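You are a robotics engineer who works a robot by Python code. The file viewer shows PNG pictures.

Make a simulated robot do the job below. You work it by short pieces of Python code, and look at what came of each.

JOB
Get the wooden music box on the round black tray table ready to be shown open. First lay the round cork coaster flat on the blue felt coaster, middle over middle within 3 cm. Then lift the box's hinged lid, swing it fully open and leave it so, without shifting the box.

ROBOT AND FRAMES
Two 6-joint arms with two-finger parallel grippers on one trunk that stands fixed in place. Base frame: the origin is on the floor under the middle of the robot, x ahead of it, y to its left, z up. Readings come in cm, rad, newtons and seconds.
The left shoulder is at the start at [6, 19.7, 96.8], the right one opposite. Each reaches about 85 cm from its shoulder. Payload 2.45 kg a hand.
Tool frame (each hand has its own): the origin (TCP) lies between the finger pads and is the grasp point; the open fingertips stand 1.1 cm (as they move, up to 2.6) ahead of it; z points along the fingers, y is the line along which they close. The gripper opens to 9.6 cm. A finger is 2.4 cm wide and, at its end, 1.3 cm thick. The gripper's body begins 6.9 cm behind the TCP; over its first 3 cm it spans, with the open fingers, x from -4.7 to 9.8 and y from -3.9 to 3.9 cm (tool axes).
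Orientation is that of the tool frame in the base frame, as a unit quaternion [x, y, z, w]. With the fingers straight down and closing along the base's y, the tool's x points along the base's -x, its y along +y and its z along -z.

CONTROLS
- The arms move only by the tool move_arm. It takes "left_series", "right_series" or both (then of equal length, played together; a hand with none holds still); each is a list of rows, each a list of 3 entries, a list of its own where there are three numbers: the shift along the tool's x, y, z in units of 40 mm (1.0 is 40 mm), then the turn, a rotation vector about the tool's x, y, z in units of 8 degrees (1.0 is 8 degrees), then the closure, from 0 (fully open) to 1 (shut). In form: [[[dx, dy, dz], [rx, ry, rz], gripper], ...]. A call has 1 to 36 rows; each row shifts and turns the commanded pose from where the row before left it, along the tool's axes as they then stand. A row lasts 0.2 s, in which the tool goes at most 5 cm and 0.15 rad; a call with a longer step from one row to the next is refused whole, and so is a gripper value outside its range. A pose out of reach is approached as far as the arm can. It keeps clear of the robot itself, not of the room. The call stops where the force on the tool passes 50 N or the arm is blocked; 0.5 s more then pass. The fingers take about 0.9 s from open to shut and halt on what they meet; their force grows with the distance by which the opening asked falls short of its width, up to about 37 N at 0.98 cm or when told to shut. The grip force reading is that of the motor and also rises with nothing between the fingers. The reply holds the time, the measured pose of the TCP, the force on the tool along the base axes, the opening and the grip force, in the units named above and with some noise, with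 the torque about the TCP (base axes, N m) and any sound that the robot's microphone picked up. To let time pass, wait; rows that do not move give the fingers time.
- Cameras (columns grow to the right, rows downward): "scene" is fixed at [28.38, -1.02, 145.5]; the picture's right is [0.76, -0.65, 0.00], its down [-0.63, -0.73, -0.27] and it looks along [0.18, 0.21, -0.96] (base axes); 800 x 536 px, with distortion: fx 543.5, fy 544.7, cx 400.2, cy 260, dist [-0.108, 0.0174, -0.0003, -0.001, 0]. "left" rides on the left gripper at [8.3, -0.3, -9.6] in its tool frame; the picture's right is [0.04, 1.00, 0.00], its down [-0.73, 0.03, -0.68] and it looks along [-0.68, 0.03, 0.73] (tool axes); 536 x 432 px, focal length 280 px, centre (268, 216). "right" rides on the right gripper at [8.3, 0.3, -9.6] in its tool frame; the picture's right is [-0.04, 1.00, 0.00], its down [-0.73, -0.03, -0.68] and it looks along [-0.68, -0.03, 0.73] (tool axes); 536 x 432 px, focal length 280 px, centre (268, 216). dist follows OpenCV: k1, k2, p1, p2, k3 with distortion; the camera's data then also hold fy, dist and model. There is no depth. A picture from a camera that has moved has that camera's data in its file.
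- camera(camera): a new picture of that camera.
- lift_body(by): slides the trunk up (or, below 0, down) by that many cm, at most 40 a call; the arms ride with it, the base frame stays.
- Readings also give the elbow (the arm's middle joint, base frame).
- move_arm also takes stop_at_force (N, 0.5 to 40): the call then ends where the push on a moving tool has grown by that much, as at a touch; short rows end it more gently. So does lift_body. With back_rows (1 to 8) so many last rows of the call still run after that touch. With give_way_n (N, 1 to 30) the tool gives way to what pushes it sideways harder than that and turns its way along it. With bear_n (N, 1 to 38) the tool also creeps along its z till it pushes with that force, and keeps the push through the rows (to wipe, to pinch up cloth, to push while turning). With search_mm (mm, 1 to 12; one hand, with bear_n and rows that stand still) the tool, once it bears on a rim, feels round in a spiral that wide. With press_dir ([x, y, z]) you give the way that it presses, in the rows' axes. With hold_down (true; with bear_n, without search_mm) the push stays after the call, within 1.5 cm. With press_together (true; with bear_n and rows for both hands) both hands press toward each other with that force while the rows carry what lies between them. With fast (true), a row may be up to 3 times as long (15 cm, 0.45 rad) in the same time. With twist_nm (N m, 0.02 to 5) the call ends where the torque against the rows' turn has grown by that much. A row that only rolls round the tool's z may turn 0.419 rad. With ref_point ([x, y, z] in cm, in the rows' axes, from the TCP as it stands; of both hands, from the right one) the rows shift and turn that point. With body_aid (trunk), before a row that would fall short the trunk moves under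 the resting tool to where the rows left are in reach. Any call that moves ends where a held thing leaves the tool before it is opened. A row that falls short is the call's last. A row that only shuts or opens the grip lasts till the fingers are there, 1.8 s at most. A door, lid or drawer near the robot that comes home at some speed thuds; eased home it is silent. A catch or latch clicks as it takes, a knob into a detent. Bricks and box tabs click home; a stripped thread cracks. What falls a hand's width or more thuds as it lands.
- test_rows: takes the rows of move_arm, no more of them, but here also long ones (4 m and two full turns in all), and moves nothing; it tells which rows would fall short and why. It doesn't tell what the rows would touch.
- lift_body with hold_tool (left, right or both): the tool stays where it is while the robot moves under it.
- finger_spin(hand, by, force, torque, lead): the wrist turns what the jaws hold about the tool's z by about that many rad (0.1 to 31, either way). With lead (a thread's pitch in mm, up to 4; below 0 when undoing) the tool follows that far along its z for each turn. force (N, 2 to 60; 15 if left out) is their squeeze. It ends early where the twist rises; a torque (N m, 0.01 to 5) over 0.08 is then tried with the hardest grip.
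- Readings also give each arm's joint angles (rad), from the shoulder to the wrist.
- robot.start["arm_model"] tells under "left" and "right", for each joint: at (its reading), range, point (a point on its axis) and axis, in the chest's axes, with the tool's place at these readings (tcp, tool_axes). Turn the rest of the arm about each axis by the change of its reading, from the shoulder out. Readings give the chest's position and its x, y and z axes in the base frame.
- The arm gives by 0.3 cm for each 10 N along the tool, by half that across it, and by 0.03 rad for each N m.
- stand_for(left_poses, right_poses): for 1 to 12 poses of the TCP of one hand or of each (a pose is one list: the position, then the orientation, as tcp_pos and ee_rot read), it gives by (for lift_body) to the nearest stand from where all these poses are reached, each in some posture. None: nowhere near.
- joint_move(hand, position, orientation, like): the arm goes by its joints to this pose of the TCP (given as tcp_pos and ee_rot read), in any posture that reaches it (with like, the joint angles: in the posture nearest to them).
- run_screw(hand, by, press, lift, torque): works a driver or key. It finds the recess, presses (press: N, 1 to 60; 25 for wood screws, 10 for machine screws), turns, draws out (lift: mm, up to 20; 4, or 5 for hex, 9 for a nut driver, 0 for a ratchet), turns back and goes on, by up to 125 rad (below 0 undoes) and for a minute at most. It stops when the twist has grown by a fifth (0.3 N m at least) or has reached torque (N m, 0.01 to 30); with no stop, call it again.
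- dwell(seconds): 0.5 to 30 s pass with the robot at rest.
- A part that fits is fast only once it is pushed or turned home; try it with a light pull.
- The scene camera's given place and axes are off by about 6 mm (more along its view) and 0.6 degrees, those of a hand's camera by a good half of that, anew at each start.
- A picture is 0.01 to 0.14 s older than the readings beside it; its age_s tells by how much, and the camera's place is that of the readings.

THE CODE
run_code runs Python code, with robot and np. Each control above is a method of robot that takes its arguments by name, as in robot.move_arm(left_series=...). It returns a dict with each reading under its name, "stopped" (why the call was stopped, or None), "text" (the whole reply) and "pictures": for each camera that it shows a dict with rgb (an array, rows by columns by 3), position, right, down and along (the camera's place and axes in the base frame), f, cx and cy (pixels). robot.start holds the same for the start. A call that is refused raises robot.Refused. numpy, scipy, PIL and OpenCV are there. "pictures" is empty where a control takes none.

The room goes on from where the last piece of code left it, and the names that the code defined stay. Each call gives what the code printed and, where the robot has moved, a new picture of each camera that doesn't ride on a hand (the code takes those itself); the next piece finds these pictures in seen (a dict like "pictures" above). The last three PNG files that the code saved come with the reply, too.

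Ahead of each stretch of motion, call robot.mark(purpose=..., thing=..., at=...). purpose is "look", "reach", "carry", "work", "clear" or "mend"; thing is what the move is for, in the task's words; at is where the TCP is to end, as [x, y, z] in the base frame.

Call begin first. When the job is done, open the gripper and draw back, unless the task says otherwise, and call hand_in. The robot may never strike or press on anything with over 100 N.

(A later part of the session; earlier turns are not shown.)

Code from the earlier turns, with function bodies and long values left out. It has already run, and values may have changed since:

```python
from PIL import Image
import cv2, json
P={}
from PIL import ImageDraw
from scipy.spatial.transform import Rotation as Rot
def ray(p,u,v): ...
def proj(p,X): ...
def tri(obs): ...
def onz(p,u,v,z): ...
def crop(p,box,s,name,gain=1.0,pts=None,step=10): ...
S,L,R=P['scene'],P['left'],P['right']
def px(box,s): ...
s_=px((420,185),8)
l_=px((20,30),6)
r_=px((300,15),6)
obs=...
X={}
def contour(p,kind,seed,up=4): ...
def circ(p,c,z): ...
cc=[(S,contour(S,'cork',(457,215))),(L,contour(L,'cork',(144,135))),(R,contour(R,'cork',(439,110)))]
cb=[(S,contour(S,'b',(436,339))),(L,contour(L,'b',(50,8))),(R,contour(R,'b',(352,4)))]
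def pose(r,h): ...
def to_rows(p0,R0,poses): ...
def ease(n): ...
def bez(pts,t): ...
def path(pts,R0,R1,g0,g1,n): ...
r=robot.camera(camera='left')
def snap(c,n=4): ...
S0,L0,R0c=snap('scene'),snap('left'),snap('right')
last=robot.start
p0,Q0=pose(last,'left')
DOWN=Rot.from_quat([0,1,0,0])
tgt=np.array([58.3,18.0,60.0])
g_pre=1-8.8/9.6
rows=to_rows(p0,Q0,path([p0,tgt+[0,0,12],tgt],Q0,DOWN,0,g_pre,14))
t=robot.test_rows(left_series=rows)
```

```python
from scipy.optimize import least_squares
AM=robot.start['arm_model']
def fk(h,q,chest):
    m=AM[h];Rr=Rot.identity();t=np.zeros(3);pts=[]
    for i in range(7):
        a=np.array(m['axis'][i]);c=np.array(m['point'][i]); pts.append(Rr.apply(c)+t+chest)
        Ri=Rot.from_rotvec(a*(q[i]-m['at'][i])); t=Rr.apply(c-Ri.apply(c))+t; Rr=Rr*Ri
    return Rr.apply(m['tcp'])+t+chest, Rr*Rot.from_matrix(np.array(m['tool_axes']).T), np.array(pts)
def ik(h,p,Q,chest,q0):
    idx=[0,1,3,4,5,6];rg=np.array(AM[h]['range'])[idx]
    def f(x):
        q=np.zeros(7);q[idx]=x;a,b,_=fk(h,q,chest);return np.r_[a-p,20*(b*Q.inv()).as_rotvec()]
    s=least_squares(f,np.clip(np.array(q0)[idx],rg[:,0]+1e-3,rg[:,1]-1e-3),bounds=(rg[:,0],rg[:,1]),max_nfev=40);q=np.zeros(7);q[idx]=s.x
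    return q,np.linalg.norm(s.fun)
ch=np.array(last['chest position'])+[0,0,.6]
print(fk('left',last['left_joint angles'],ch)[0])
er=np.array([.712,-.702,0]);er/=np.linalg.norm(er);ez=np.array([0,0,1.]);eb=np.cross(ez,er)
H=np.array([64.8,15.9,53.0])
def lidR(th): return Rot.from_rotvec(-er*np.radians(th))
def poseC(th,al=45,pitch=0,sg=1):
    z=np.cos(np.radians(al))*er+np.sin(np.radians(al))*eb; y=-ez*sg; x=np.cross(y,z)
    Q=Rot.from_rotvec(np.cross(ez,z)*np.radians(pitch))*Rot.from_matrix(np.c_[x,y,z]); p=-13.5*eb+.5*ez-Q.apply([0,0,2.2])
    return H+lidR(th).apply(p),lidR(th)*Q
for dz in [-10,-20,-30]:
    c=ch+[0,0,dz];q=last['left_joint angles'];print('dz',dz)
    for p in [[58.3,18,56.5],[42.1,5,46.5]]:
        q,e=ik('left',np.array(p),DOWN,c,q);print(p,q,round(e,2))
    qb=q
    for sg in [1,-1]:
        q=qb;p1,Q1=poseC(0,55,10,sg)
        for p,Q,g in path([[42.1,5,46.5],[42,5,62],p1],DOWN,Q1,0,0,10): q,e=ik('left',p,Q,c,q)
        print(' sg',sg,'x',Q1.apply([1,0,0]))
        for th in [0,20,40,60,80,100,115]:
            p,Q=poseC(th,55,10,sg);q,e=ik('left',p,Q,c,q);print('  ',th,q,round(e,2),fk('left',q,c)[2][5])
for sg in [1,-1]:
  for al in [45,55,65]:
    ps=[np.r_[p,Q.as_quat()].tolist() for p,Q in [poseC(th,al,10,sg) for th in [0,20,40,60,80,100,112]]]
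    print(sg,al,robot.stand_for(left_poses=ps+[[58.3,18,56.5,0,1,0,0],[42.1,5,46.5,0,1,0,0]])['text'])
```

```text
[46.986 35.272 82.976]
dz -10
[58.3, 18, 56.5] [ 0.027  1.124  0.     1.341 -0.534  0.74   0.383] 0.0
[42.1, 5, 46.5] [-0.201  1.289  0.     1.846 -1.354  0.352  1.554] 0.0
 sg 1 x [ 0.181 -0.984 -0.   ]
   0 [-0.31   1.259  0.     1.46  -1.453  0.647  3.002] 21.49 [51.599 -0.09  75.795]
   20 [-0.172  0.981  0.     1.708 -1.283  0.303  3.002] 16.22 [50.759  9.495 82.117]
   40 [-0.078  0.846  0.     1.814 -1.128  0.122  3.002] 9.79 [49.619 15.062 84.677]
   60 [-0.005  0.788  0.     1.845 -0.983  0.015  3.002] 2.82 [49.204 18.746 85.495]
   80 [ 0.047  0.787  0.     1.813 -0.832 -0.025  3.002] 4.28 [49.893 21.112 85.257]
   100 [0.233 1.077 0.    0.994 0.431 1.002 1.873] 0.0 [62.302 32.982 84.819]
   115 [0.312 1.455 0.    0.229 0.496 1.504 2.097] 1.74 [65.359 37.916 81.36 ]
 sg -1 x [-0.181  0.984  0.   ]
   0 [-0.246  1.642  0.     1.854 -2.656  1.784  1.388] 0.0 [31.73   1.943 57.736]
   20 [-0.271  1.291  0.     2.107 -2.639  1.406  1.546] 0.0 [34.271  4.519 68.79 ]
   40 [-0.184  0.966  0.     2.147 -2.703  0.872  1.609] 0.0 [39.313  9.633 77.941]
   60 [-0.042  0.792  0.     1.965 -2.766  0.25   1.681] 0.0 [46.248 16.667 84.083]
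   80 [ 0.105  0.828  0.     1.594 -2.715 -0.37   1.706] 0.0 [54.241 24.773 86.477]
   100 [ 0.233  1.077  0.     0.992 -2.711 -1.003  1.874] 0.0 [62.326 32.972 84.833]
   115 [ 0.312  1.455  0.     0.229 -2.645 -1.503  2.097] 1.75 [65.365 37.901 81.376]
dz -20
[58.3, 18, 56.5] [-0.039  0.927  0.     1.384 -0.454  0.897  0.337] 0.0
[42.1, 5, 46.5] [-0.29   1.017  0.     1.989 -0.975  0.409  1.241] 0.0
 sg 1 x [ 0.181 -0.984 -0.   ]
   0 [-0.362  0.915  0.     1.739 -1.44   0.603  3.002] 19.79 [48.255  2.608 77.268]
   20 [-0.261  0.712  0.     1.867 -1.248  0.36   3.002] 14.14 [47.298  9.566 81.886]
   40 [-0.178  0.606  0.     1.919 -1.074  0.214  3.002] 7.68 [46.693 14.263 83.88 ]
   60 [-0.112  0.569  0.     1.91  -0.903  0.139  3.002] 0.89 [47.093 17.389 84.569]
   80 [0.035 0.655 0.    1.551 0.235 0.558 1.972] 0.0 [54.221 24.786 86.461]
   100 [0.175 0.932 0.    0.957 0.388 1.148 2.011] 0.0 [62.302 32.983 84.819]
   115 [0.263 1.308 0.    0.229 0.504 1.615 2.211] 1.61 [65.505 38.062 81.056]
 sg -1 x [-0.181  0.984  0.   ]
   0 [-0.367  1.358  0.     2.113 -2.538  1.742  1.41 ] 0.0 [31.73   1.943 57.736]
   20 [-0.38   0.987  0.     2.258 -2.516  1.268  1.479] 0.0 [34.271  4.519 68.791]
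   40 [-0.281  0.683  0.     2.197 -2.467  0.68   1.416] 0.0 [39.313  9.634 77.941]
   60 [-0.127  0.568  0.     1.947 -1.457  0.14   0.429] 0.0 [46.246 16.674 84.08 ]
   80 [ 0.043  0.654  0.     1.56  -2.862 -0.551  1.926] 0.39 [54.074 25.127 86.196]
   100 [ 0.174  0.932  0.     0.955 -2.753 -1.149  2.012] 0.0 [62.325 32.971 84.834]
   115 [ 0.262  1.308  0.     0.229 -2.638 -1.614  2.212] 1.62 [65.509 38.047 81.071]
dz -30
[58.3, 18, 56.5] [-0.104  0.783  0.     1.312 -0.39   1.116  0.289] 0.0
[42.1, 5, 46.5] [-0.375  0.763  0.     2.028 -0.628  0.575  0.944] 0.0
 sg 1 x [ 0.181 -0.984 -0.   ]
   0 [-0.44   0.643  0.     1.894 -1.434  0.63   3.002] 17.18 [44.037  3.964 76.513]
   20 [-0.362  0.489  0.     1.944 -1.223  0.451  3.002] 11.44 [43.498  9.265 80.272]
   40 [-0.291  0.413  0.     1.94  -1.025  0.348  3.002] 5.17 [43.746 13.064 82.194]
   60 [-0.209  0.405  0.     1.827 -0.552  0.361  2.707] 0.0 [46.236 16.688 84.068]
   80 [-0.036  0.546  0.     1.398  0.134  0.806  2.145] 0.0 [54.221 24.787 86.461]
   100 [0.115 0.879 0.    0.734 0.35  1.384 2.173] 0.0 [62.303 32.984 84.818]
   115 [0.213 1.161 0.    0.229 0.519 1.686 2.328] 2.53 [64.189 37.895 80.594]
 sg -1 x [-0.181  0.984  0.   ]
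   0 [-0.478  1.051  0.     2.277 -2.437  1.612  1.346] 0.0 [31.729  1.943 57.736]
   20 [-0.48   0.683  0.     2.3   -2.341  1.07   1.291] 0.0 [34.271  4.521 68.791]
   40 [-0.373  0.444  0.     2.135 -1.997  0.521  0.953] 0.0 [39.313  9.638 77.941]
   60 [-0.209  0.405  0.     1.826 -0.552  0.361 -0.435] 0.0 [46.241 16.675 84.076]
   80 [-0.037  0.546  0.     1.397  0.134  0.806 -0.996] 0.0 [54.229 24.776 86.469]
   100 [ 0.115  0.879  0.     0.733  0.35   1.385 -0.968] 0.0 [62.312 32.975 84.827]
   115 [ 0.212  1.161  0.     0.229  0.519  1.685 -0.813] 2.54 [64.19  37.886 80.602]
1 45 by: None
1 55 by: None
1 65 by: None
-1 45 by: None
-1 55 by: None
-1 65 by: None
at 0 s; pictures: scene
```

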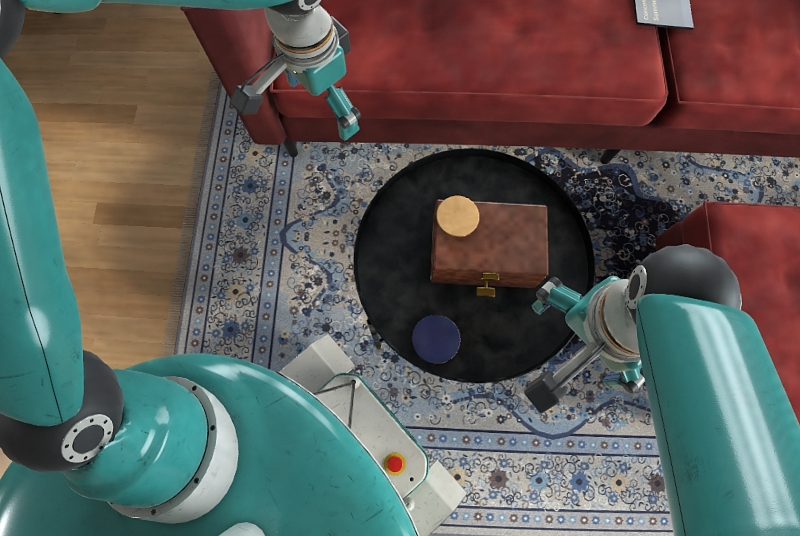

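```python
def handR(phi,beta=0,sg=1):
    f=np.radians(phi);b=np.radians(beta)
    z0=np.cos(f)*eb-np.sin(f)*ez; y=(np.sin(f)*eb+np.cos(f)*ez)*sg; z=np.cos(b)*z0+np.sin(b)*er
    return Rot.from_matrix(np.c_[np.cross(y,z),y,z])
def poseD(th,phi,beta,sg,rad):
    Q=handR(phi,beta,sg);T=H+lidR(th).apply(-rad*eb)
    return T-Q.apply([0,-1.6*sg,2.5]),Q
ths=[0,15,30,45,60,75,90,105,115]
for h,ph0,ph1,beta,sg in [('right',30,52,0,1),('right',30,52,18,1),('right',30,52,18,-1),('left',30,78,0,1),('left',30,80,12,1)]:
  for dz in [-12,-22]:
    c=ch+[0,0,dz];print(h,beta,sg,'dz',dz)
    ps=[poseD(th,np.interp(th,[0,20,100],[ph0,ph0+12,ph1]),beta,sg,np.interp(th,[0,10,25],[13.1,13.1,11])) for th in ths]
    q=last[h+'_joint angles'];pa=np.array(last[h+'_tcp_pos'])+[0,0,dz]
    for p,Q,g in path([pa,ps[0][0]],DOWN,ps[0][1],0,0,20): q,e=ik(h,p,Q,c,q)
    for th,(p,Q) in zip(ths,ps):
        q,e=ik(h,p,Q,c,q);print('  ',th,q.round(2),round(e,2),fk(h,q,c)[2][5].round(0))
  print(robot.stand_for(**{h+'_poses':[np.r_[p,Q.as_quat()].tolist() for p,Q in ps]})['text'],[robot.stand_for(**{h+'_poses':[np.r_[p,Q.as_quat()].tolist()]})['text'] for p,Q in ps])
```

```text
right 0 1 dz -12
   0 [-0.13  1.25  0.    1.92  2.69  0.85 -1.93] 0.0 [41. -8. 67.]
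   15 [-0.24  1.12  0.    1.9   2.82  0.56 -1.9 ] 0.0 [44. -6. 73.]
   30 [-0.31  1.09  0.    1.78  2.86  0.34 -1.87] 0.11 [46. -3. 77.]
   45 [-0.35  1.06  0.    1.7   2.86  0.2  -1.83] 0.18 [48. -1. 79.]
   60 [-0.39  1.07  0.    1.58  2.86  0.06 -1.79] 0.14 [50.  1. 82.]
   75 [-0.42  1.11  0.    1.42  2.86 -0.09 -1.76] 0.01 [52.  3. 83.]
   90 [-0.45  1.19  0.    1.23  2.86 -0.24 -1.74] 0.26 [54.  6. 84.]
   105 [-0.48  1.3   0.    1.    2.86 -0.37 -1.72] 0.61 [56.  8. 84.]
   115 [-0.49  1.38  0.    0.86  2.86 -0.43 -1.72] 0.89 [57. 10. 83.]
right 0 1 dz -22
   0 [-0.22  0.97  0.    2.07  2.74  0.73 -1.85] 0.0 [41. -8. 67.]
   15 [-0.32  0.86  0.    1.97  2.82  0.38 -1.82] 0.0 [44. -6. 73.]
   30 [-0.38  0.85  0.    1.83  2.85  0.15 -1.78] 0.0 [46. -3. 77.]
   45 [-0.42  0.85  0.    1.72  2.15  0.01 -1.05] 0.0 [48. -1. 79.]
   60 [-0.46  0.88  0.    1.58  2.86 -0.14 -1.73] 0.21 [50.  1. 82.]
   75 [-0.49  0.94  0.    1.4   2.86 -0.28 -1.71] 0.42 [52.  4. 83.]
   90 [-0.52  1.04  0.    1.19  2.86 -0.43 -1.7 ] 0.69 [54.  6. 84.]
   105 [-0.54  1.16  0.    0.97  2.86 -0.55 -1.69] 1.02 [56.  9. 84.]
   115 [-0.54  1.24  0.    0.83  2.86 -0.61 -1.7 ] 1.26 [57. 10. 83.]
by: None ['by: 0.0', 'by: 0.0', 'by: 0.0', 'by: 0.0', 'by: -10.0', 'by: -10.0', 'by: -10.0', 'by: -10.0', 'by: None']
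right 18 1 dz -12
   0 [-0.41  1.18  0.    1.62 -1.86  0.28  3.  ] 11.59 [47.  3. 76.]
   15 [-0.46  1.13  0.    1.66 -1.83  0.34  3.  ] 7.75 [46.  4. 79.]
   30 [-0.5   1.12  0.    1.62 -1.81  0.37  3.  ] 5.2 [46.  6. 80.]
   45 [-0.53  1.11  0.    1.6  -1.79  0.38  3.  ] 3.62 [46.  7. 82.]
   60 [-0.55  1.12  0.    1.55 -1.78  0.39  3.  ] 1.97 [47.  8. 82.]
   75 [-0.56  1.15  0.    1.47 -1.78  0.4   3.  ] 0.31 [48.  9. 83.]
   90 [-0.58  1.22  0.    1.29 -1.47  0.41  2.68] 0.0 [50. 12. 83.]
   105 [-0.59  1.33  0.    1.06 -1.16  0.46  2.35] 0.0 [52. 14. 83.]
   115 [-0.59  1.41  0.    0.9  -1.03  0.5   2.2 ] 0.0 [53. 15. 82.]
right 18 1 dz -22
   0 [-0.48  0.92  0.    1.8  -1.81  0.29  3.  ] 9.64 [45.  1. 76.]
   15 [-0.53  0.88  0.    1.81 -1.79  0.35  3.  ] 5.61 [44.  3. 78.]
   30 [-0.56  0.89  0.    1.75 -1.77  0.38  3.  ] 3.03 [44.  4. 79.]
   45 [-0.58  0.89  0.    1.72 -1.76  0.39  3.  ] 1.4 [44.  5. 80.]
   60 [-0.6   0.91  0.    1.64 -1.7   0.4   2.94] 0.0 [45.  7. 81.]
   75 [-0.62  0.97  0.    1.46 -1.35  0.43  2.57] 0.0 [47.  9. 82.]
   90 [-0.63  1.06  0.    1.25 -1.07  0.5   2.27] 0.0 [50. 12. 83.]
   105 [-0.64  1.18  0.    1.02 -0.89  0.59  2.07] 0.0 [52. 14. 83.]
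   115 [-0.64  1.26  0.    0.86 -0.81  0.64  1.98] 0.0 [53. 15. 82.]
by: None ['by: 0.0', 'by: 0.0', 'by: 0.0', 'by: 0.0', 'by: 0.0', 'by: -10.0', 'by: None', 'by: None', 'by: None']
right 18 -1 dz -12
   0 [-0.41  1.33  0.    1.96 -2.86  1.11  0.98] 2.13 [36.  1. 67.]
   15 [-0.42  1.19  0.    1.95 -2.84  0.84  0.89] 0.0 [39.  0. 72.]
   30 [-0.47  1.14  0.    1.84 -2.64  0.65  0.71] 0.0 [41.  3. 76.]
   45 [-0.51  1.11  0.    1.77 -2.46  0.54  0.55] 0.0 [43.  5. 79.]
   60 [-0.54  1.11  0.    1.65 -2.2   0.45  0.29] 0.0 [45.  7. 81.]
   75 [-0.56  1.15  0.    1.49 -1.85  0.4  -0.07] 0.0 [47.  9. 82.]
   90 [-0.58  1.22  0.    1.29 -1.47  0.41 -0.47] 0.0 [50. 12. 83.]
   105 [-0.59  1.33  0.    1.06 -1.16  0.46 -0.79] 0.0 [52. 14. 83.]
   115 [-0.59  1.41  0.    0.9  -1.03  0.5  -0.94] 0.0 [53. 15. 82.]
right 18 -1 dz -22
   0 [-0.46  1.04  0.    2.12 -2.86  0.98  0.98] 0.94 [36. -1. 67.]
   15 [-0.5   0.92  0.    2.04 -2.68  0.67  0.78] 0.0 [39.  0. 72.]
   30 [-0.55  0.9   0.    1.89 -2.37  0.5   0.47] 0.0 [41.  3. 76.]
   45 [-0.58  0.89  0.    1.79 -2.07  0.43  0.18] 0.0 [43.  5. 79.]
   60 [-0.6   0.91  0.    1.64 -1.7   0.4  -0.2 ] 0.0 [45.  7. 81.]
   75 [-0.62  0.97  0.    1.46 -1.35  0.43 -0.57] 0.0 [47.  9. 82.]
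   90 [-0.63  1.06  0.    1.25 -1.07  0.5  -0.87] 0.0 [50. 12. 83.]
   105 [-0.64  1.18  0.    1.02 -0.89  0.59 -1.07] 0.0 [52. 14. 83.]
   115 [-0.64  1.26  0.    0.86 -0.81  0.64 -1.16] 0.0 [53. 15. 82.]
by: None ['by: 0.0', 'by: 0.0', 'by: 0.0', 'by: 0.0', 'by: 0.0', 'by: -10.0', 'by: None', 'by: None', 'by: None']
left 0 1 dz -12
   0 [-0.51  1.44  0.    1.59 -1.71  1.29  1.21] 0.0 [41. -8. 67.]
   15 [-0.48  1.26  0.    1.67 -1.64  1.13  1.08] 0.0 [44. -6. 73.]
   30 [-0.41  1.14  0.    1.66 -1.55  1.    0.89] 0.0 [47. -2. 77.]
   45 [-0.36  1.05  0.    1.62 -1.4   0.91  0.67] 0.0 [50.  1. 81.]
   60 [-0.29  0.99  0.    1.53 -1.2   0.86  0.39] 0.0 [53.  4. 85.]
   75 [-0.22  0.99  0.    1.38 -0.97  0.86  0.08] 0.0 [57.  8. 87.]
   90 [-0.15  1.03  0.    1.18 -0.74  0.94 -0.21] 0.0 [61. 12. 88.]
   105 [-0.08  1.12  0.    0.94 -0.6   1.05 -0.42] 0.0 [64. 15. 88.]
   115 [-0.06  1.18  0.    0.82 -0.58  1.08 -0.48] 0.0 [66. 17. 87.]
left 0 1 dz -22
   0 [-0.58  1.18  0.    1.74 -1.61  1.29  1.09] 0.0 [41. -8. 67.]
   15 [-0.55  1.02  0.    1.75 -1.5   1.15  0.9 ] 0.0 [44. -6. 73.]
   30 [-0.48  0.92  0.    1.69 -1.38  1.05  0.68] 0.0 [47. -2. 77.]
   45 [-0.42  0.85  0.    1.61 -1.21  1.    0.44] 0.0 [50.  1. 81.]
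   60 [-0.36  0.83  0.    1.48 -1.02  0.99  0.17] 0.0 [53.  4. 85.]
   75 [-0.28  0.84  0.    1.31 -0.83  1.04 -0.09] 0.0 [57.  8. 87.]
   90 [-0.21  0.91  0.    1.07 -0.65  1.14 -0.33] 0.0 [61. 12. 88.]
   105 [-0.14  1.02  0.    0.81 -0.54  1.27 -0.51] 0.0 [64. 15. 88.]
   115 [-0.12  1.09  0.    0.68 -0.53  1.31 -0.57] 0.0 [66. 17. 87.]
by: None ['by: None', 'by: -10.0', 'by: -40.0', 'by: 0.0', 'by: -10.0', 'by: -10.0', 'by: -10.0', 'by: -10.0', 'by: None']
left 12 1 dz -12
   0 [-0.46  1.38  0.    1.81 -2.02  1.29  1.43] 0.0 [38. -4. 66.]
   15 [-0.43  1.2   0.    1.89 -1.98  1.09  1.34] 0.0 [40. -2. 73.]
   30 [-0.36  1.06  0.    1.88 -1.92  0.9   1.18] 0.0 [44.  2. 77.]
   45 [-0.3   0.95  0.    1.84 -1.76  0.74  0.96] 0.0 [47.  5. 81.]
   60 [-0.23  0.89  0.    1.74 -1.49  0.61  0.63] 0.0 [50.  8. 84.]
   75 [-0.16  0.88  0.    1.6  -1.1   0.56  0.19] 0.0 [54. 12. 87.]
   90 [-0.08  0.91  0.    1.4  -0.7   0.63 -0.25] 0.0 [58. 16. 88.]
   105 [-0.01  0.99  0.    1.19 -0.48  0.74 -0.51] 0.0 [61. 20. 88.]
   115 [ 0.01  1.03  0.    1.1  -0.45  0.77 -0.57] 0.0 [63. 21. 87.]
left 12 1 dz -22
   0 [-0.54  1.11  0.    1.95 -1.9   1.24  1.3 ] 0.0 [38. -4. 66.]
   15 [-0.51  0.94  0.    1.97 -1.8   1.04  1.14] 0.0 [40. -2. 73.]
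   30 [-0.43  0.82  0.    1.91 -1.67  0.88  0.92] 0.0 [44.  2. 77.]
   45 [-0.38  0.74  0.    1.83 -1.45  0.76  0.64] 0.0 [47.  5. 81.]
   60 [-0.3   0.7   0.    1.7  -1.16  0.71  0.29] 0.0 [50.  8. 84.]
   75 [-0.22  0.71  0.    1.53 -0.84  0.73 -0.08] 0.0 [54. 12. 87.]
   90 [-0.14  0.77  0.    1.31 -0.56  0.84 -0.38] 0.0 [58. 16. 88.]
   105 [-0.08  0.86  0.    1.1  -0.41  0.96 -0.57] 0.0 [61. 20. 88.]
   115 [-0.05  0.91  0.    1.01 -0.39  0.99 -0.62] 0.0 [63. 21. 87.]
by: -10.0 ['by: 0.0', 'by: 0.0', 'by: 0.0', 'by: 0.0', 'by: 0.0', 'by: 0.0', 'by: -10.0', 'by: -10.0', 'by: -10.0']
at 0 s; pictures: scene
```

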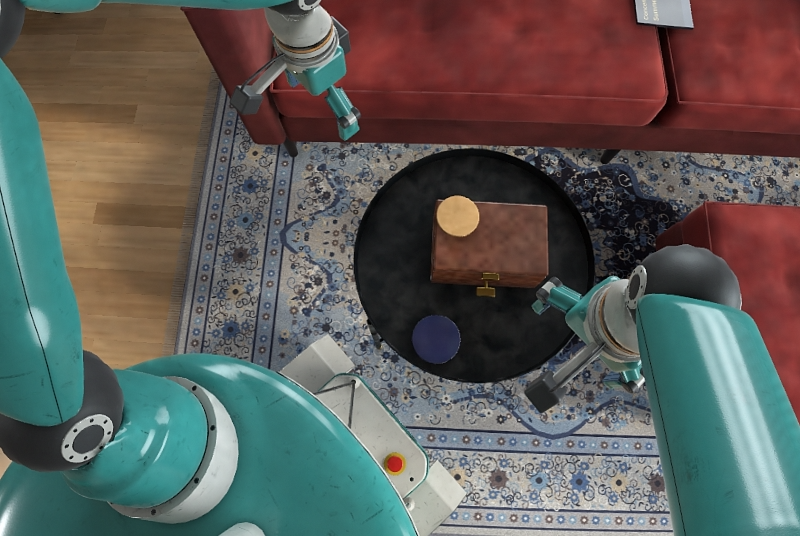

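```python
def aimR(az,phi):
    a=np.radians(az);f=np.radians(phi);h=np.array([np.cos(a),np.sin(a),0]);z=np.cos(f)*h-np.sin(f)*ez;y=np.cross(ez,h)
    return Rot.from_matrix(np.c_[np.cross(y,z),y,z])
p0,Q0=pose(last,'left');pr,Qr=pose(last,'right')
tgt=np.array([58.3,18.0,74.5]);tr=np.array([60,-21,84.])
rl=to_rows(p0,Q0,path([p0,tgt+[0,0,5],tgt],Q0,DOWN,0,g_pre,16))
rr=to_rows(pr,Qr,path([pr,[52,-19,87],tr],Qr,aimR(75,62),0,0,16))
t=robot.test_rows(left_series=rl,right_series=rr); print(t['text'], max(np.linalg.norm(r[1])*8 for r in rr))
if 'every row is in reach' in t['text']:
    robot.mark(purpose='reach',thing='round cork coaster',at=[58.3,18,56.7])
    last=robot.move_arm(left_series=rl,right_series=rr); print(last['text'])
    L1,R1=snap('left'),snap('right')
    crop(L1,(0,0,536,432),2,'l.png',1.2,step=50);crop(R1,(0,0,536,432),2,'r.png',1.2,step=50)
```

```text
every row is in reach 7.3984899374826085
time_s: 4.3
left_tcp_pos: [58.53, 18.21, 74.35]
left_ee_rot: [0.0, 1.0, 0.0, 0.001]
left_ft_force: [0.0, -0.1, 1.1]
left_moment: [0.03, -0.01, 0.02]
left_width: 8.86
left_gripper_force: 0.0
left_joint angles: [-0.023, 0.969, 0.0, 1.375, -0.469, 0.859, 0.344]
left_elbow: [35.45, 24.57, 111.86]
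right_tcp_pos: [60.05, -20.99, 83.76]
right_ee_rot: [-0.59, 0.771, 0.148, 0.19]
right_ft_force: [-0.3, -0.1, -0.4]
right_moment: [0.0, -0.03, 0.0]
right_width: 9.61
right_gripper_force: 0.1
right_joint angles: [0.166, 0.777, 0.0, 1.342, 0.175, 0.934, -1.592]
right_elbow: [31.67, -31.15, 115.45]
left joints allow a turn about the tool's z of: [3.316, -2.618]
right joints allow a turn about the tool's z of: [4.538, -1.396]
trunk travel left (down, up): [-44.3, 14.7]
chest position: [-0.06, -0.09, 97.44]
chest axes: [[1.0, 0.0001, 0.0004], [-0.0001, 1.0, 0.0004], [-0.0004, -0.0004, 1.0]]
at 4 s; pictures: scene, l.png, r.png
```

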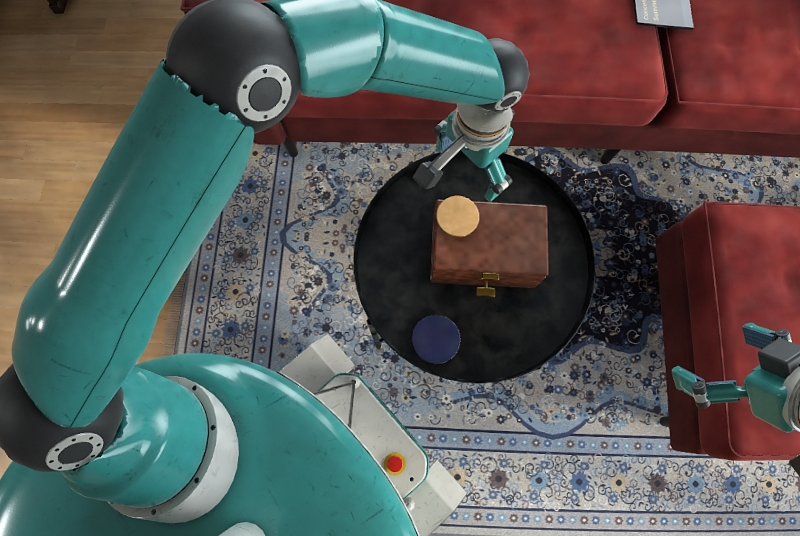

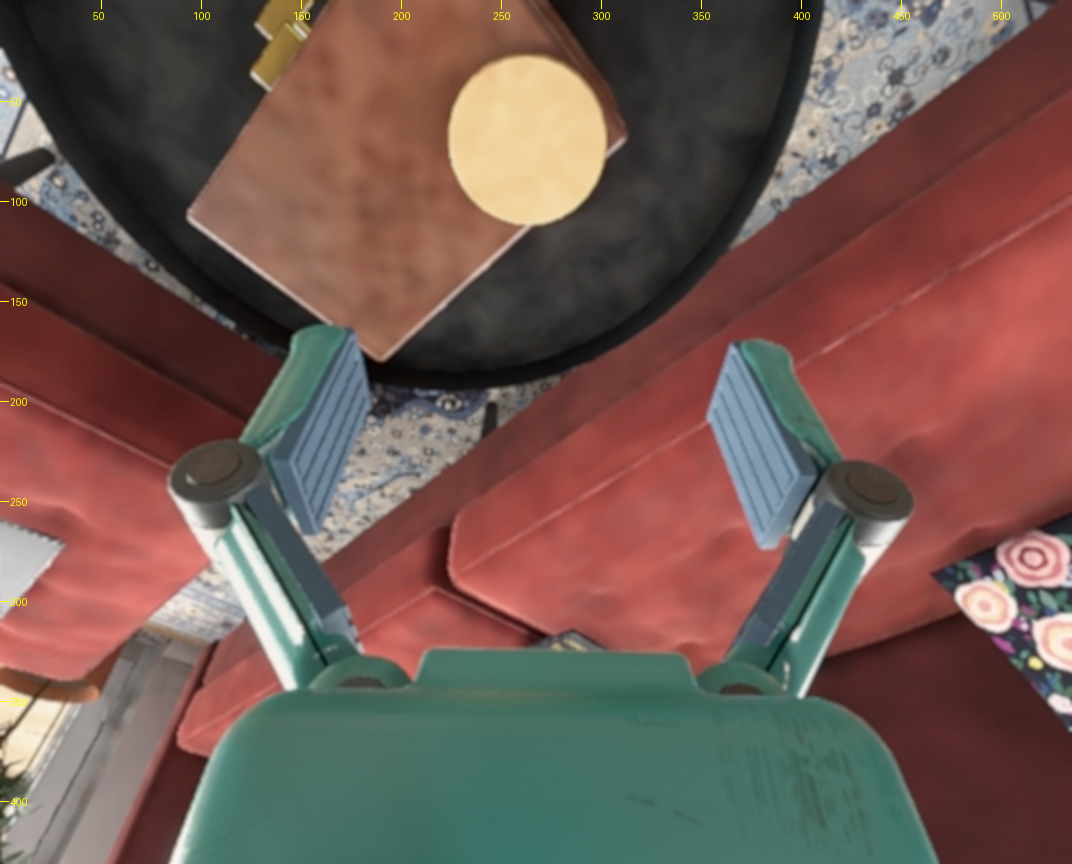

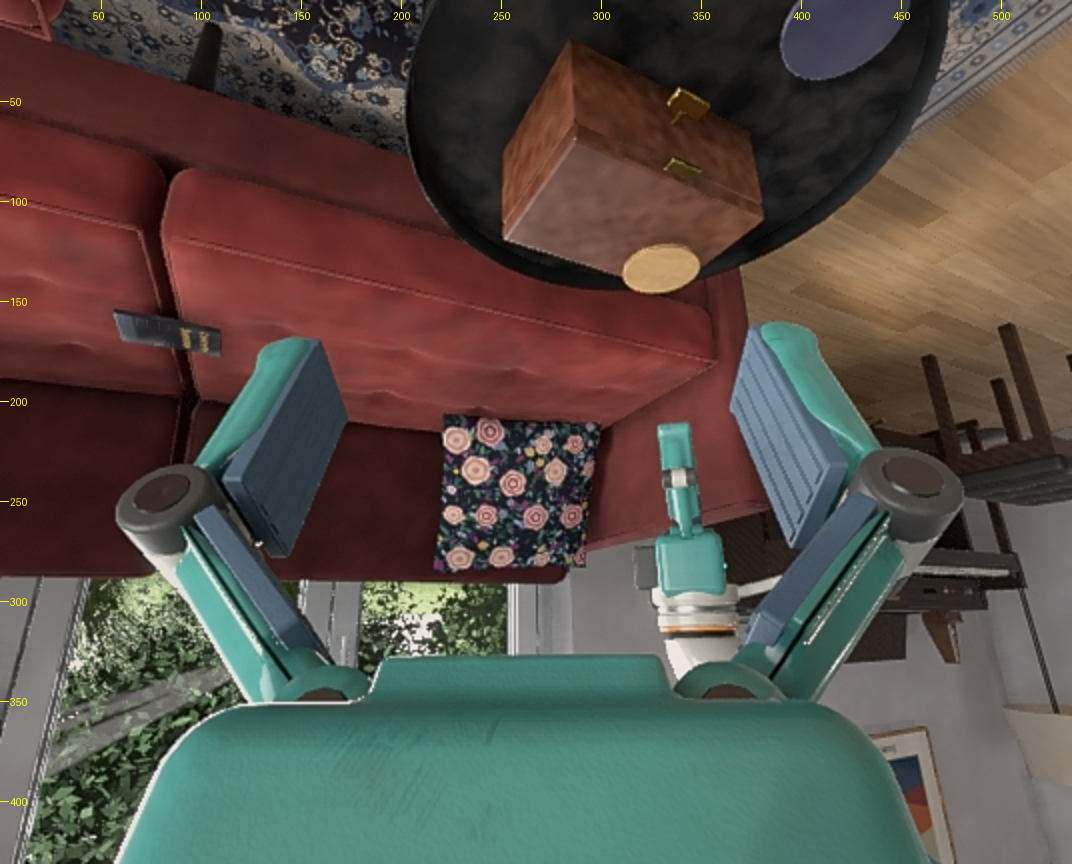

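```python
rd1=last
robot.mark(purpose='reach',thing='round cork coaster',at=[58.4,18.1,60.4])
last=robot.lift_body(by=-14); print(last['text']); rd2=last
L2,R2=snap('left'),snap('right')
crop(L2,(0,0,536,432),2,'l.png',1.2,step=50);crop(R2,(235,70,415,250),6,'r.png',1.2);crop(L2,(150,60,400,240),5,'l2.png',1.2)
```

```text
time_s: 6.6
left_tcp_pos: [58.47, 18.13, 60.45]
left_ee_rot: [0.0, 1.0, 0.0, 0.002]
left_ft_force: [0.0, -0.4, -0.3]
left_moment: [0.04, -0.02, 0.0]
left_width: 8.86
left_gripper_force: 0.1
left_joint angles: [-0.023, 0.965, 0.0, 1.379, -0.471, 0.859, 0.346]
left_elbow: [35.53, 24.73, 98.0]
right_tcp_pos: [60.07, -20.99, 69.85]
right_ee_rot: [-0.59, 0.771, 0.148, 0.19]
right_ft_force: [0.9, 0.1, -0.1]
right_moment: [-0.01, 0.0, 0.0]
right_width: 9.61
right_gripper_force: 0.0
right_joint angles: [0.166, 0.777, 0.0, 1.344, 0.175, 0.932, -1.592]
right_elbow: [32.03, -31.09, 101.29]
trunk travel left (down, up): [-30.3, 28.7]
chest position: [-0.03, 0.03, 83.34]
chest axes: [[1.0, 0.0001, 0.0005], [-0.0001, 1.0, 0.0005], [-0.0005, -0.0005, 1.0]]
at 7 s; pictures: scene, l.png, r.png, l2.png
```

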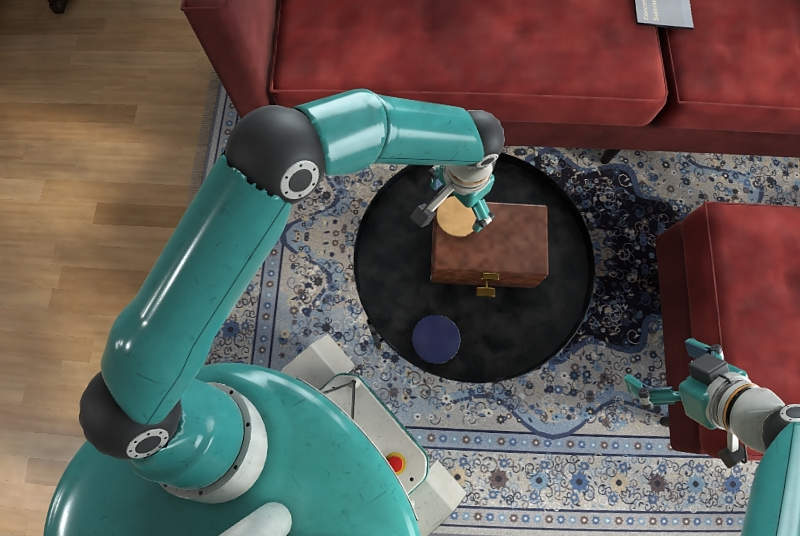

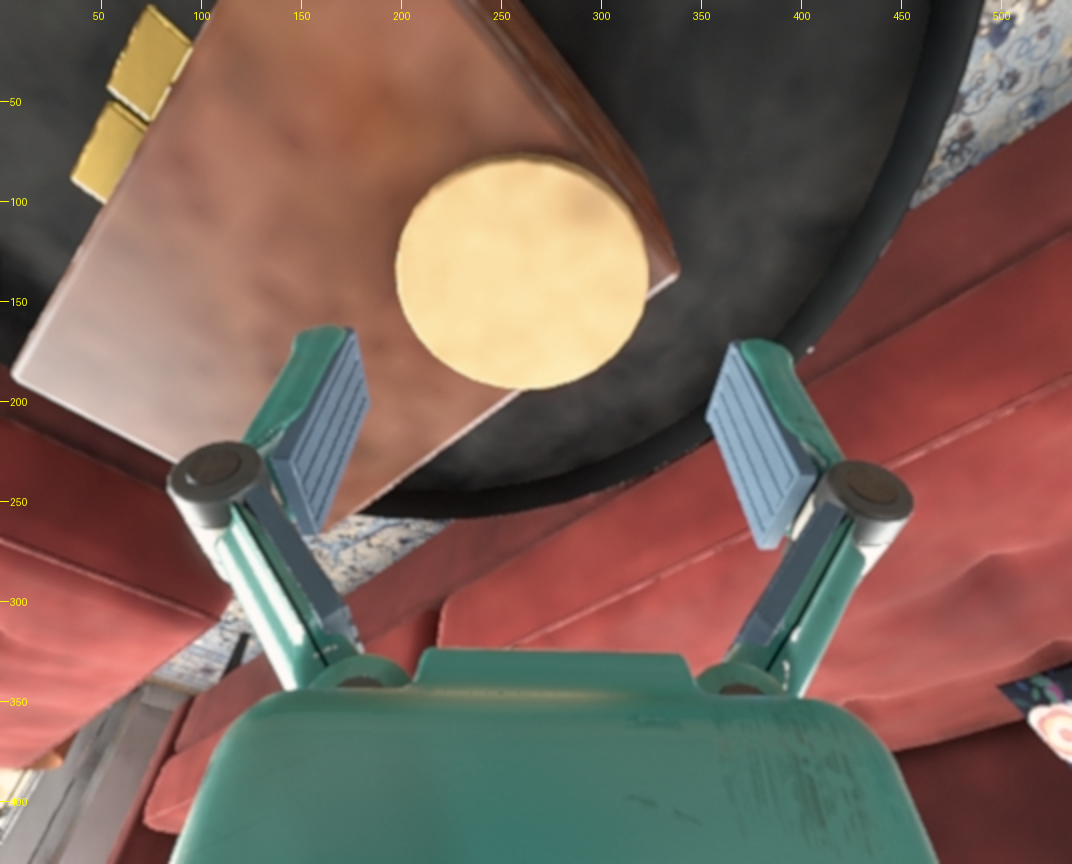

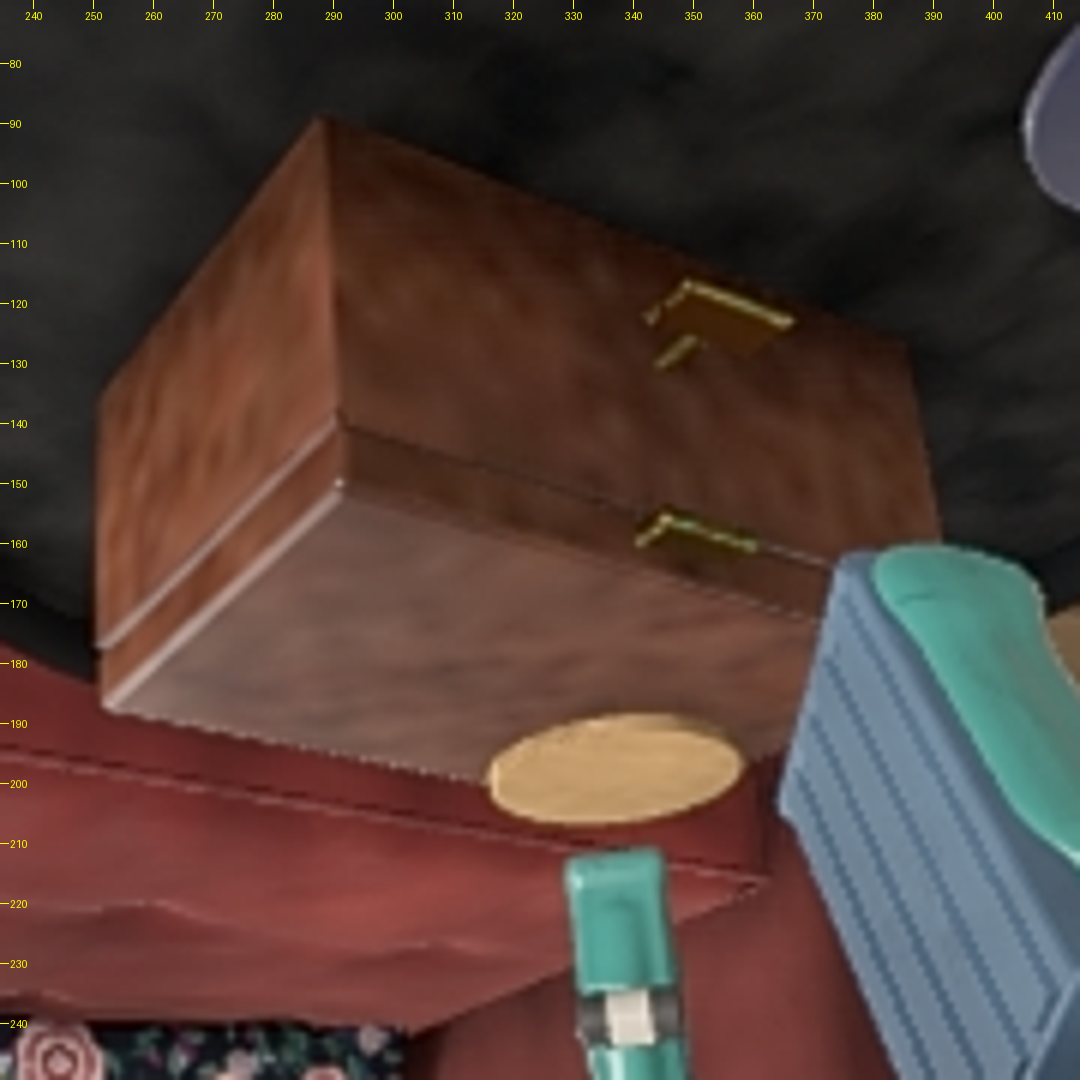

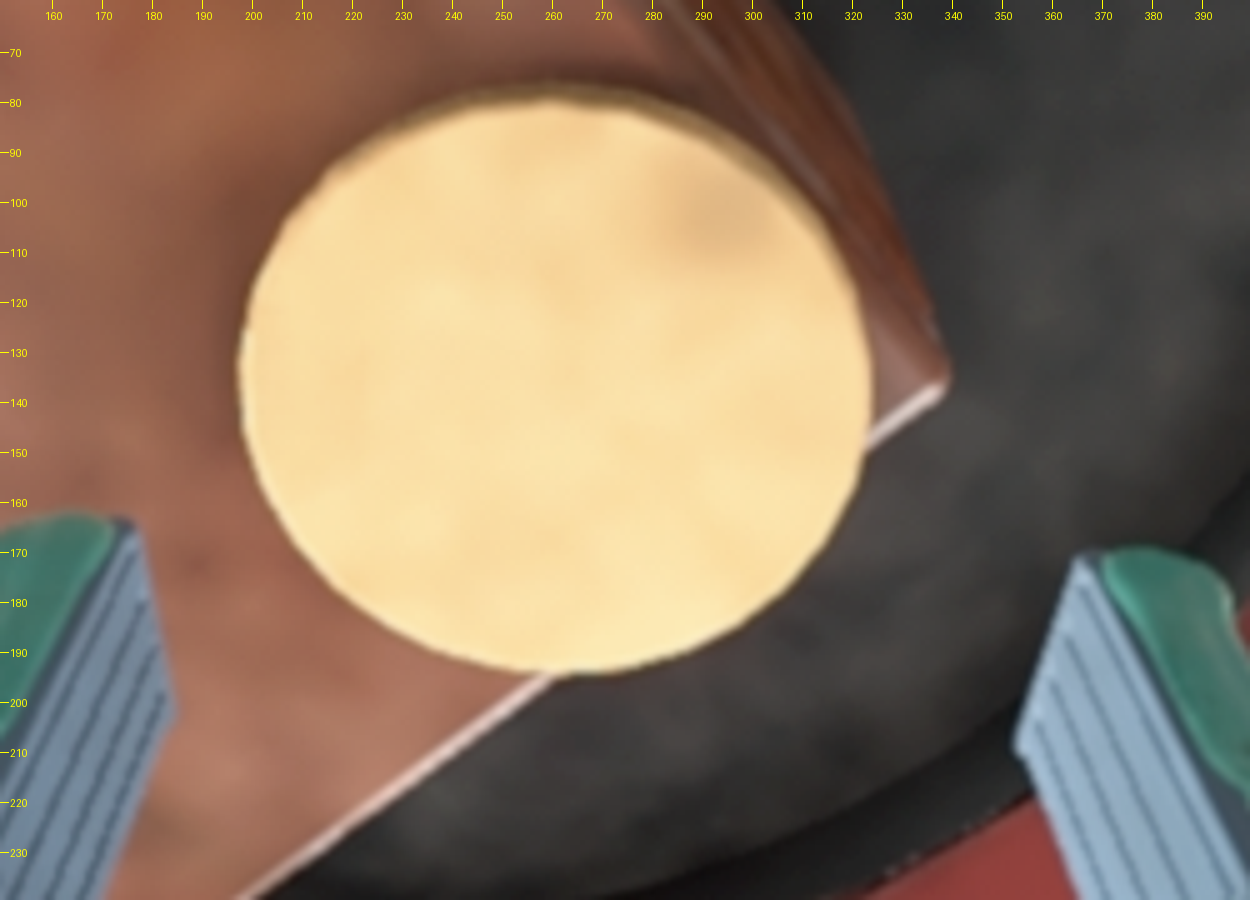

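```python
def multi(items,name,s=8,half=14,cols=5,gain=1.4):
    W=2*half*s; im=Image.new('RGB',(cols*W,((len(items)-1)//cols+1)*W))
    for i,(p,(u,v),lab) in enumerate(items):
        a=(255*(p['rgb']/255.)**(1/gain)).astype(np.uint8)
        M=np.array([[s,0,W/2-u*s],[0,s,W/2-v*s]],float); t=Image.fromarray(cv2.warpAffine(a,M,(W,W),flags=cv2.INTER_CUBIC))
        d=ImageDraw.Draw(t);d.ellipse([W/2-2,W/2-2,W/2+2,W/2+2],fill='lime');d.text((3,3),'%s %.1f %.1f'%(lab,u,v),fill='yellow');d.rectangle([0,0,W-1,W-1],outline='white')
        im.paste(t,((i%cols)*W,(i//cols)*W))
    im.save(name)
V={'S':S0,'L0':L0,'L1':L1,'L2':L2,'R0':R0c,'R1':R1,'R2':R2}
O=[]
for k in ['FLtop','FRtop','BRtop','BLtop','FLbot','FRbot']:
    for p,uv in obs[k]: O.append(('S' if p is S else 'L0' if p is L else 'R0',k,uv))
h_=px((0,0),2);r2_=px((235,70),6);l2_=px((150,60),5)
O+=[('L1','FRtop',h_(186,216)),('L1','BRtop',h_(382,364)),('L1','BLtop',h_(628,137)),('L2','FRtop',h_(9,376)),('L2','BLtop',l2_(954,386)),
('R1','FRtop',h_(577,139)),('R1','BRtop',h_(502,239)),('R1','FLtop',h_(764,218)),('R1','FRbot',h_(571,38)),
('R2','FRtop',r2_(341,490)),('R2','BRtop',r2_(101,710)),('R2','FRbot',r2_(323,112)),('R2','FLbot',r2_(910,346)),('R2','BRbot',r2_(98,398)),('R2','FRseam',r2_(339,421)),('R2','BRseam',r2_(99,655))]
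F=[('L2',1,-1,l2_(137,520)),('L2',-1,-1,l2_(175,712)),('L2',1,1,l2_(1076,555)),('L2',-1,1,l2_(1012,746)),
('L0',1,-1,h_(338,337)),('L0',-1,-1,h_(356,413)),('L0',1,1,h_(752,351)),('L0',-1,1,h_(724,427)),
('R0',1,-1,h_(320,339)),('R0',-1,-1,h_(349,418)),('R0',1,1,h_(752,327)),('R0',-1,1,h_(729,405))]
multi([(V[c],uv,c+k) for c,k,uv in O[17:]],'a.png'); multi([(V[c],uv,c) for c,a,b,uv in F],'b.png',cols=4)
```

```text
at 7 s; pictures: a.png, b.png
```

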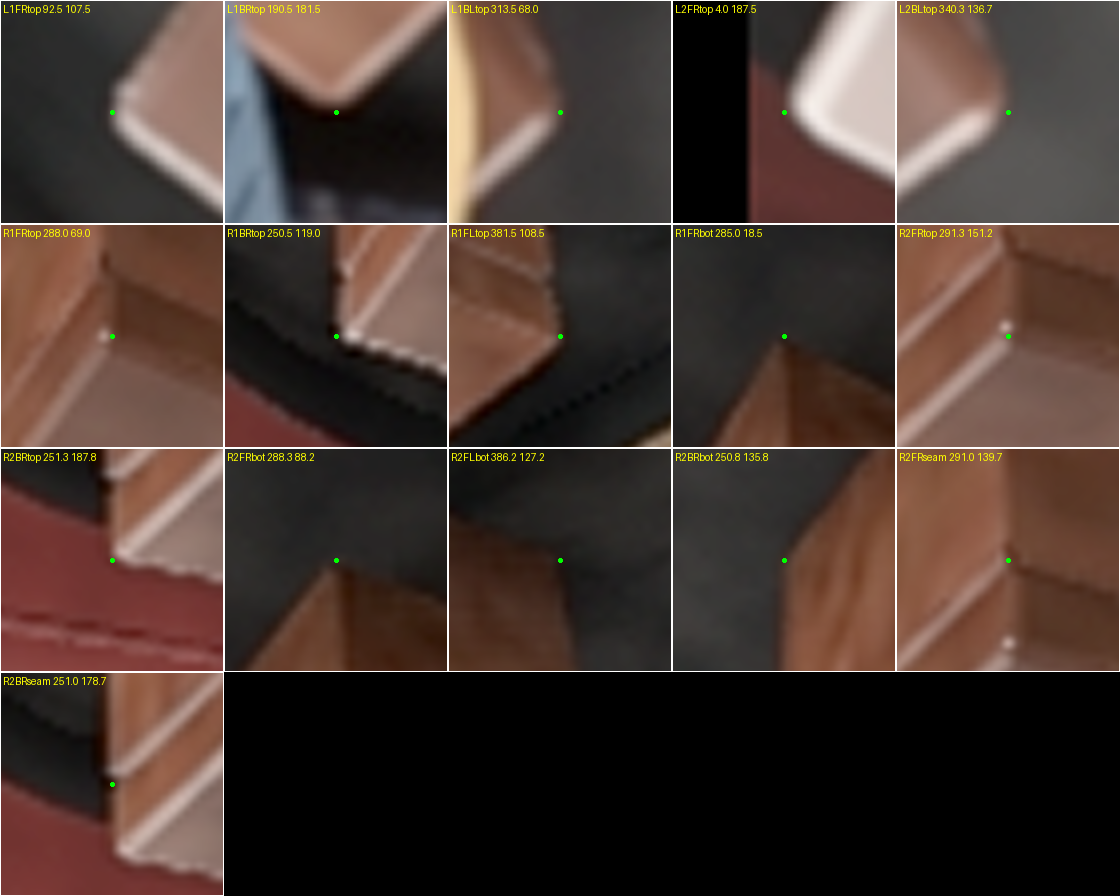

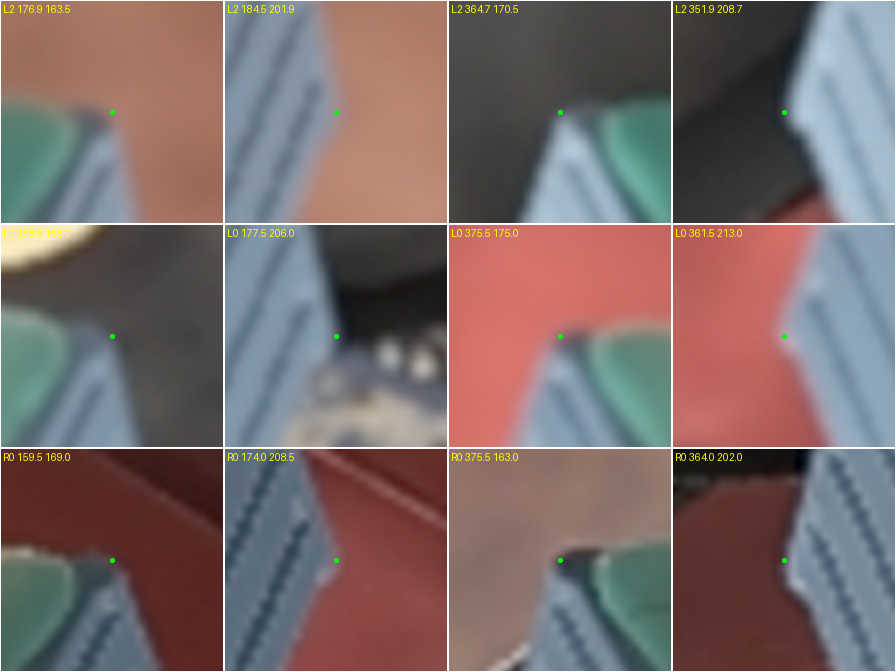

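```python
def adj(p,c):
    M=np.c_[p['right'],p['down'],p['along']];M=Rot.from_matrix(M).as_matrix();q=dict(p);q['position']=p['position']+M@c[:3];M2=M@Rot.from_rotvec(np.radians(c[3:])).as_matrix()
    q['right'],q['down'],q['along']=M2.T;return q
RD={'L0':robot.start,'R0':robot.start,'L1':rd1,'R1':rd1,'L2':rd2,'R2':rd2}
def nrm(p,c):
    c=np.array(c,float)
    if 'dist' in p:
        K=np.array([[p['f'],0,p['cx']],[0,p['fy'],p['cy']],[0,0,1]]);xy=cv2.undistortPoints(c[:,None,:].copy(),K,np.array(p['dist']))[:,0]
    else: xy=(c-[p['cx'],p['cy']])/p['f']
    return np.c_[xy,np.ones(len(c))]
def sub(c,n=24): return c[np.linspace(0,len(c)-1,n,endpoint=False).astype(int)]
C=[(k,'c',nrm(V[k],sub(contour(V[k],'cork',sd)))) for k,sd in [('S',(457,215)),('L0',(144,135)),('R0',(439,110)),('L1',(263,70)),('L2',(260,135))]]
C+=[(k,'b',nrm(V[k],sub(contour(V[k],'b',sd),12))) for k,sd in [('S',(436,339)),('L0',(50,8)),('R0',(352,4)),('R1',(420,15)),('R2',(435,85))]]
names=['bx','by','yaw','W','D','top','seam','bot','cx','cy','cz','cr','ux','uy','uz','ur','a','z2']
x0=np.r_[np.zeros(18),60.3,11.3,-44.6,19.7,12.8,54.6,53,44.4,58.3,18,55.2,3.75,42.1,5,44.7,4.5,1.1,1.45]
def boxpt(d,k):
    a=np.radians(d['yaw']);r=np.array([np.cos(a),np.sin(a),0]);b=np.cross(ez,r)
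    return np.array([d['bx'],d['by'],d[k[2:]]])+(1 if k[0]=='B' else -1)*b*d['D']/2+(1 if k[1]=='R' else -1)*r*d['W']/2
def unpack(x):
    cal={'S':x[:6],'L':x[6:12],'R':x[12:18]};return cal,dict(zip(names,x[18:])),{k:adj(p,cal[k[0]]) for k,p in V.items()}
def res(x):
    cal,d,A=unpack(x);r=[x[:6]/.7,x[6:18]/.35]
    for c,k,uv in O: r.append((proj(A[c],boxpt(d,k))-uv)/.8)
    for c,sx,sy,uv in F:
        h='left' if c[0]=='L' else 'right';p,Q=pose(RD[c],h)
        r.append((proj(A[c],p+Q.apply([sx*d['a'],sy*RD[c][h+'_width']/2,d['z2'] if c=='L2' else 1.1]))-uv)/1.5)
    for c,kind,n in C:
        p=A[c];D=n@np.array([p['right'],p['down'],p['along']]);X,Y,Z,Rr=[d[('c' if kind=='c' else 'u')+s] for s in 'xyzr']
        t=(Z-p['position'][2])/D[:,2];Q=p['position']+D*t[:,None];r.append((np.hypot(Q[:,0]-X,Q[:,1]-Y)-Rr)/t*p['f']/1.2)
    p,Q=pose(rd2,'left');r.append((proj(A['R2'],p+Q.apply([0,-4.43-.7,d['z2']]))-r2_(613,852))/1.)
    return np.concatenate(r)
sol=least_squares(res,x0,loss='soft_l1');cal,d,A=unpack(sol.x);sd=np.sqrt(np.diag(np.linalg.inv(sol.jac.T@sol.jac)))
print(cal);print({k:(round(float(v),2),round(float(s),2)) for (k,v),s in zip(d.items(),sd[18:])});print(np.sqrt(np.mean(sol.fun**2)),np.abs(sol.fun).max())
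# coaster thickness from near rim
o,dd=ray(A['L2'],*l2_(550,82)); a=onz(A['L2'],*l2_(550,101),d['cz']); print('rim bottom z',(o+dd*(a[0]-o[0])/dd[0]))
```

```text
{'S': array([ 0.167,  0.113,  0.469, -0.024,  0.113,  1.008]), 'L': array([-0.162, -0.089, -0.305,  0.171,  0.001, -0.182]), 'R': array([ 0.104,  0.179,  0.275, -0.274, -0.282, -0.344])}
{'bx': (60.33, 0.05), 'by': (10.94, 0.05), 'yaw': (-44.83, 0.18), 'W': (19.78, 0.07), 'D': (12.8, 0.06), 'top': (54.5, 0.1), 'seam': (52.9, 0.12), 'bot': (44.33, 0.12), 'cx': (58.41, 0.07), 'cy': (17.54, 0.05), 'cz': (54.95, 0.11), 'cr': (3.75, 0.02), 'ux': (42.18, 0.07), 'uy': (4.76, 0.09), 'uz': (44.56, 0.1), 'ur': (4.51, 0.05), 'a': (1.18, 0.03), 'z2': (1.49, 0.09)}
2.6567153182313126 34.86154408532369
rim bottom z [54.599 17.356 54.326]
at 7 s; pictures: none, as the robot has not moved
```

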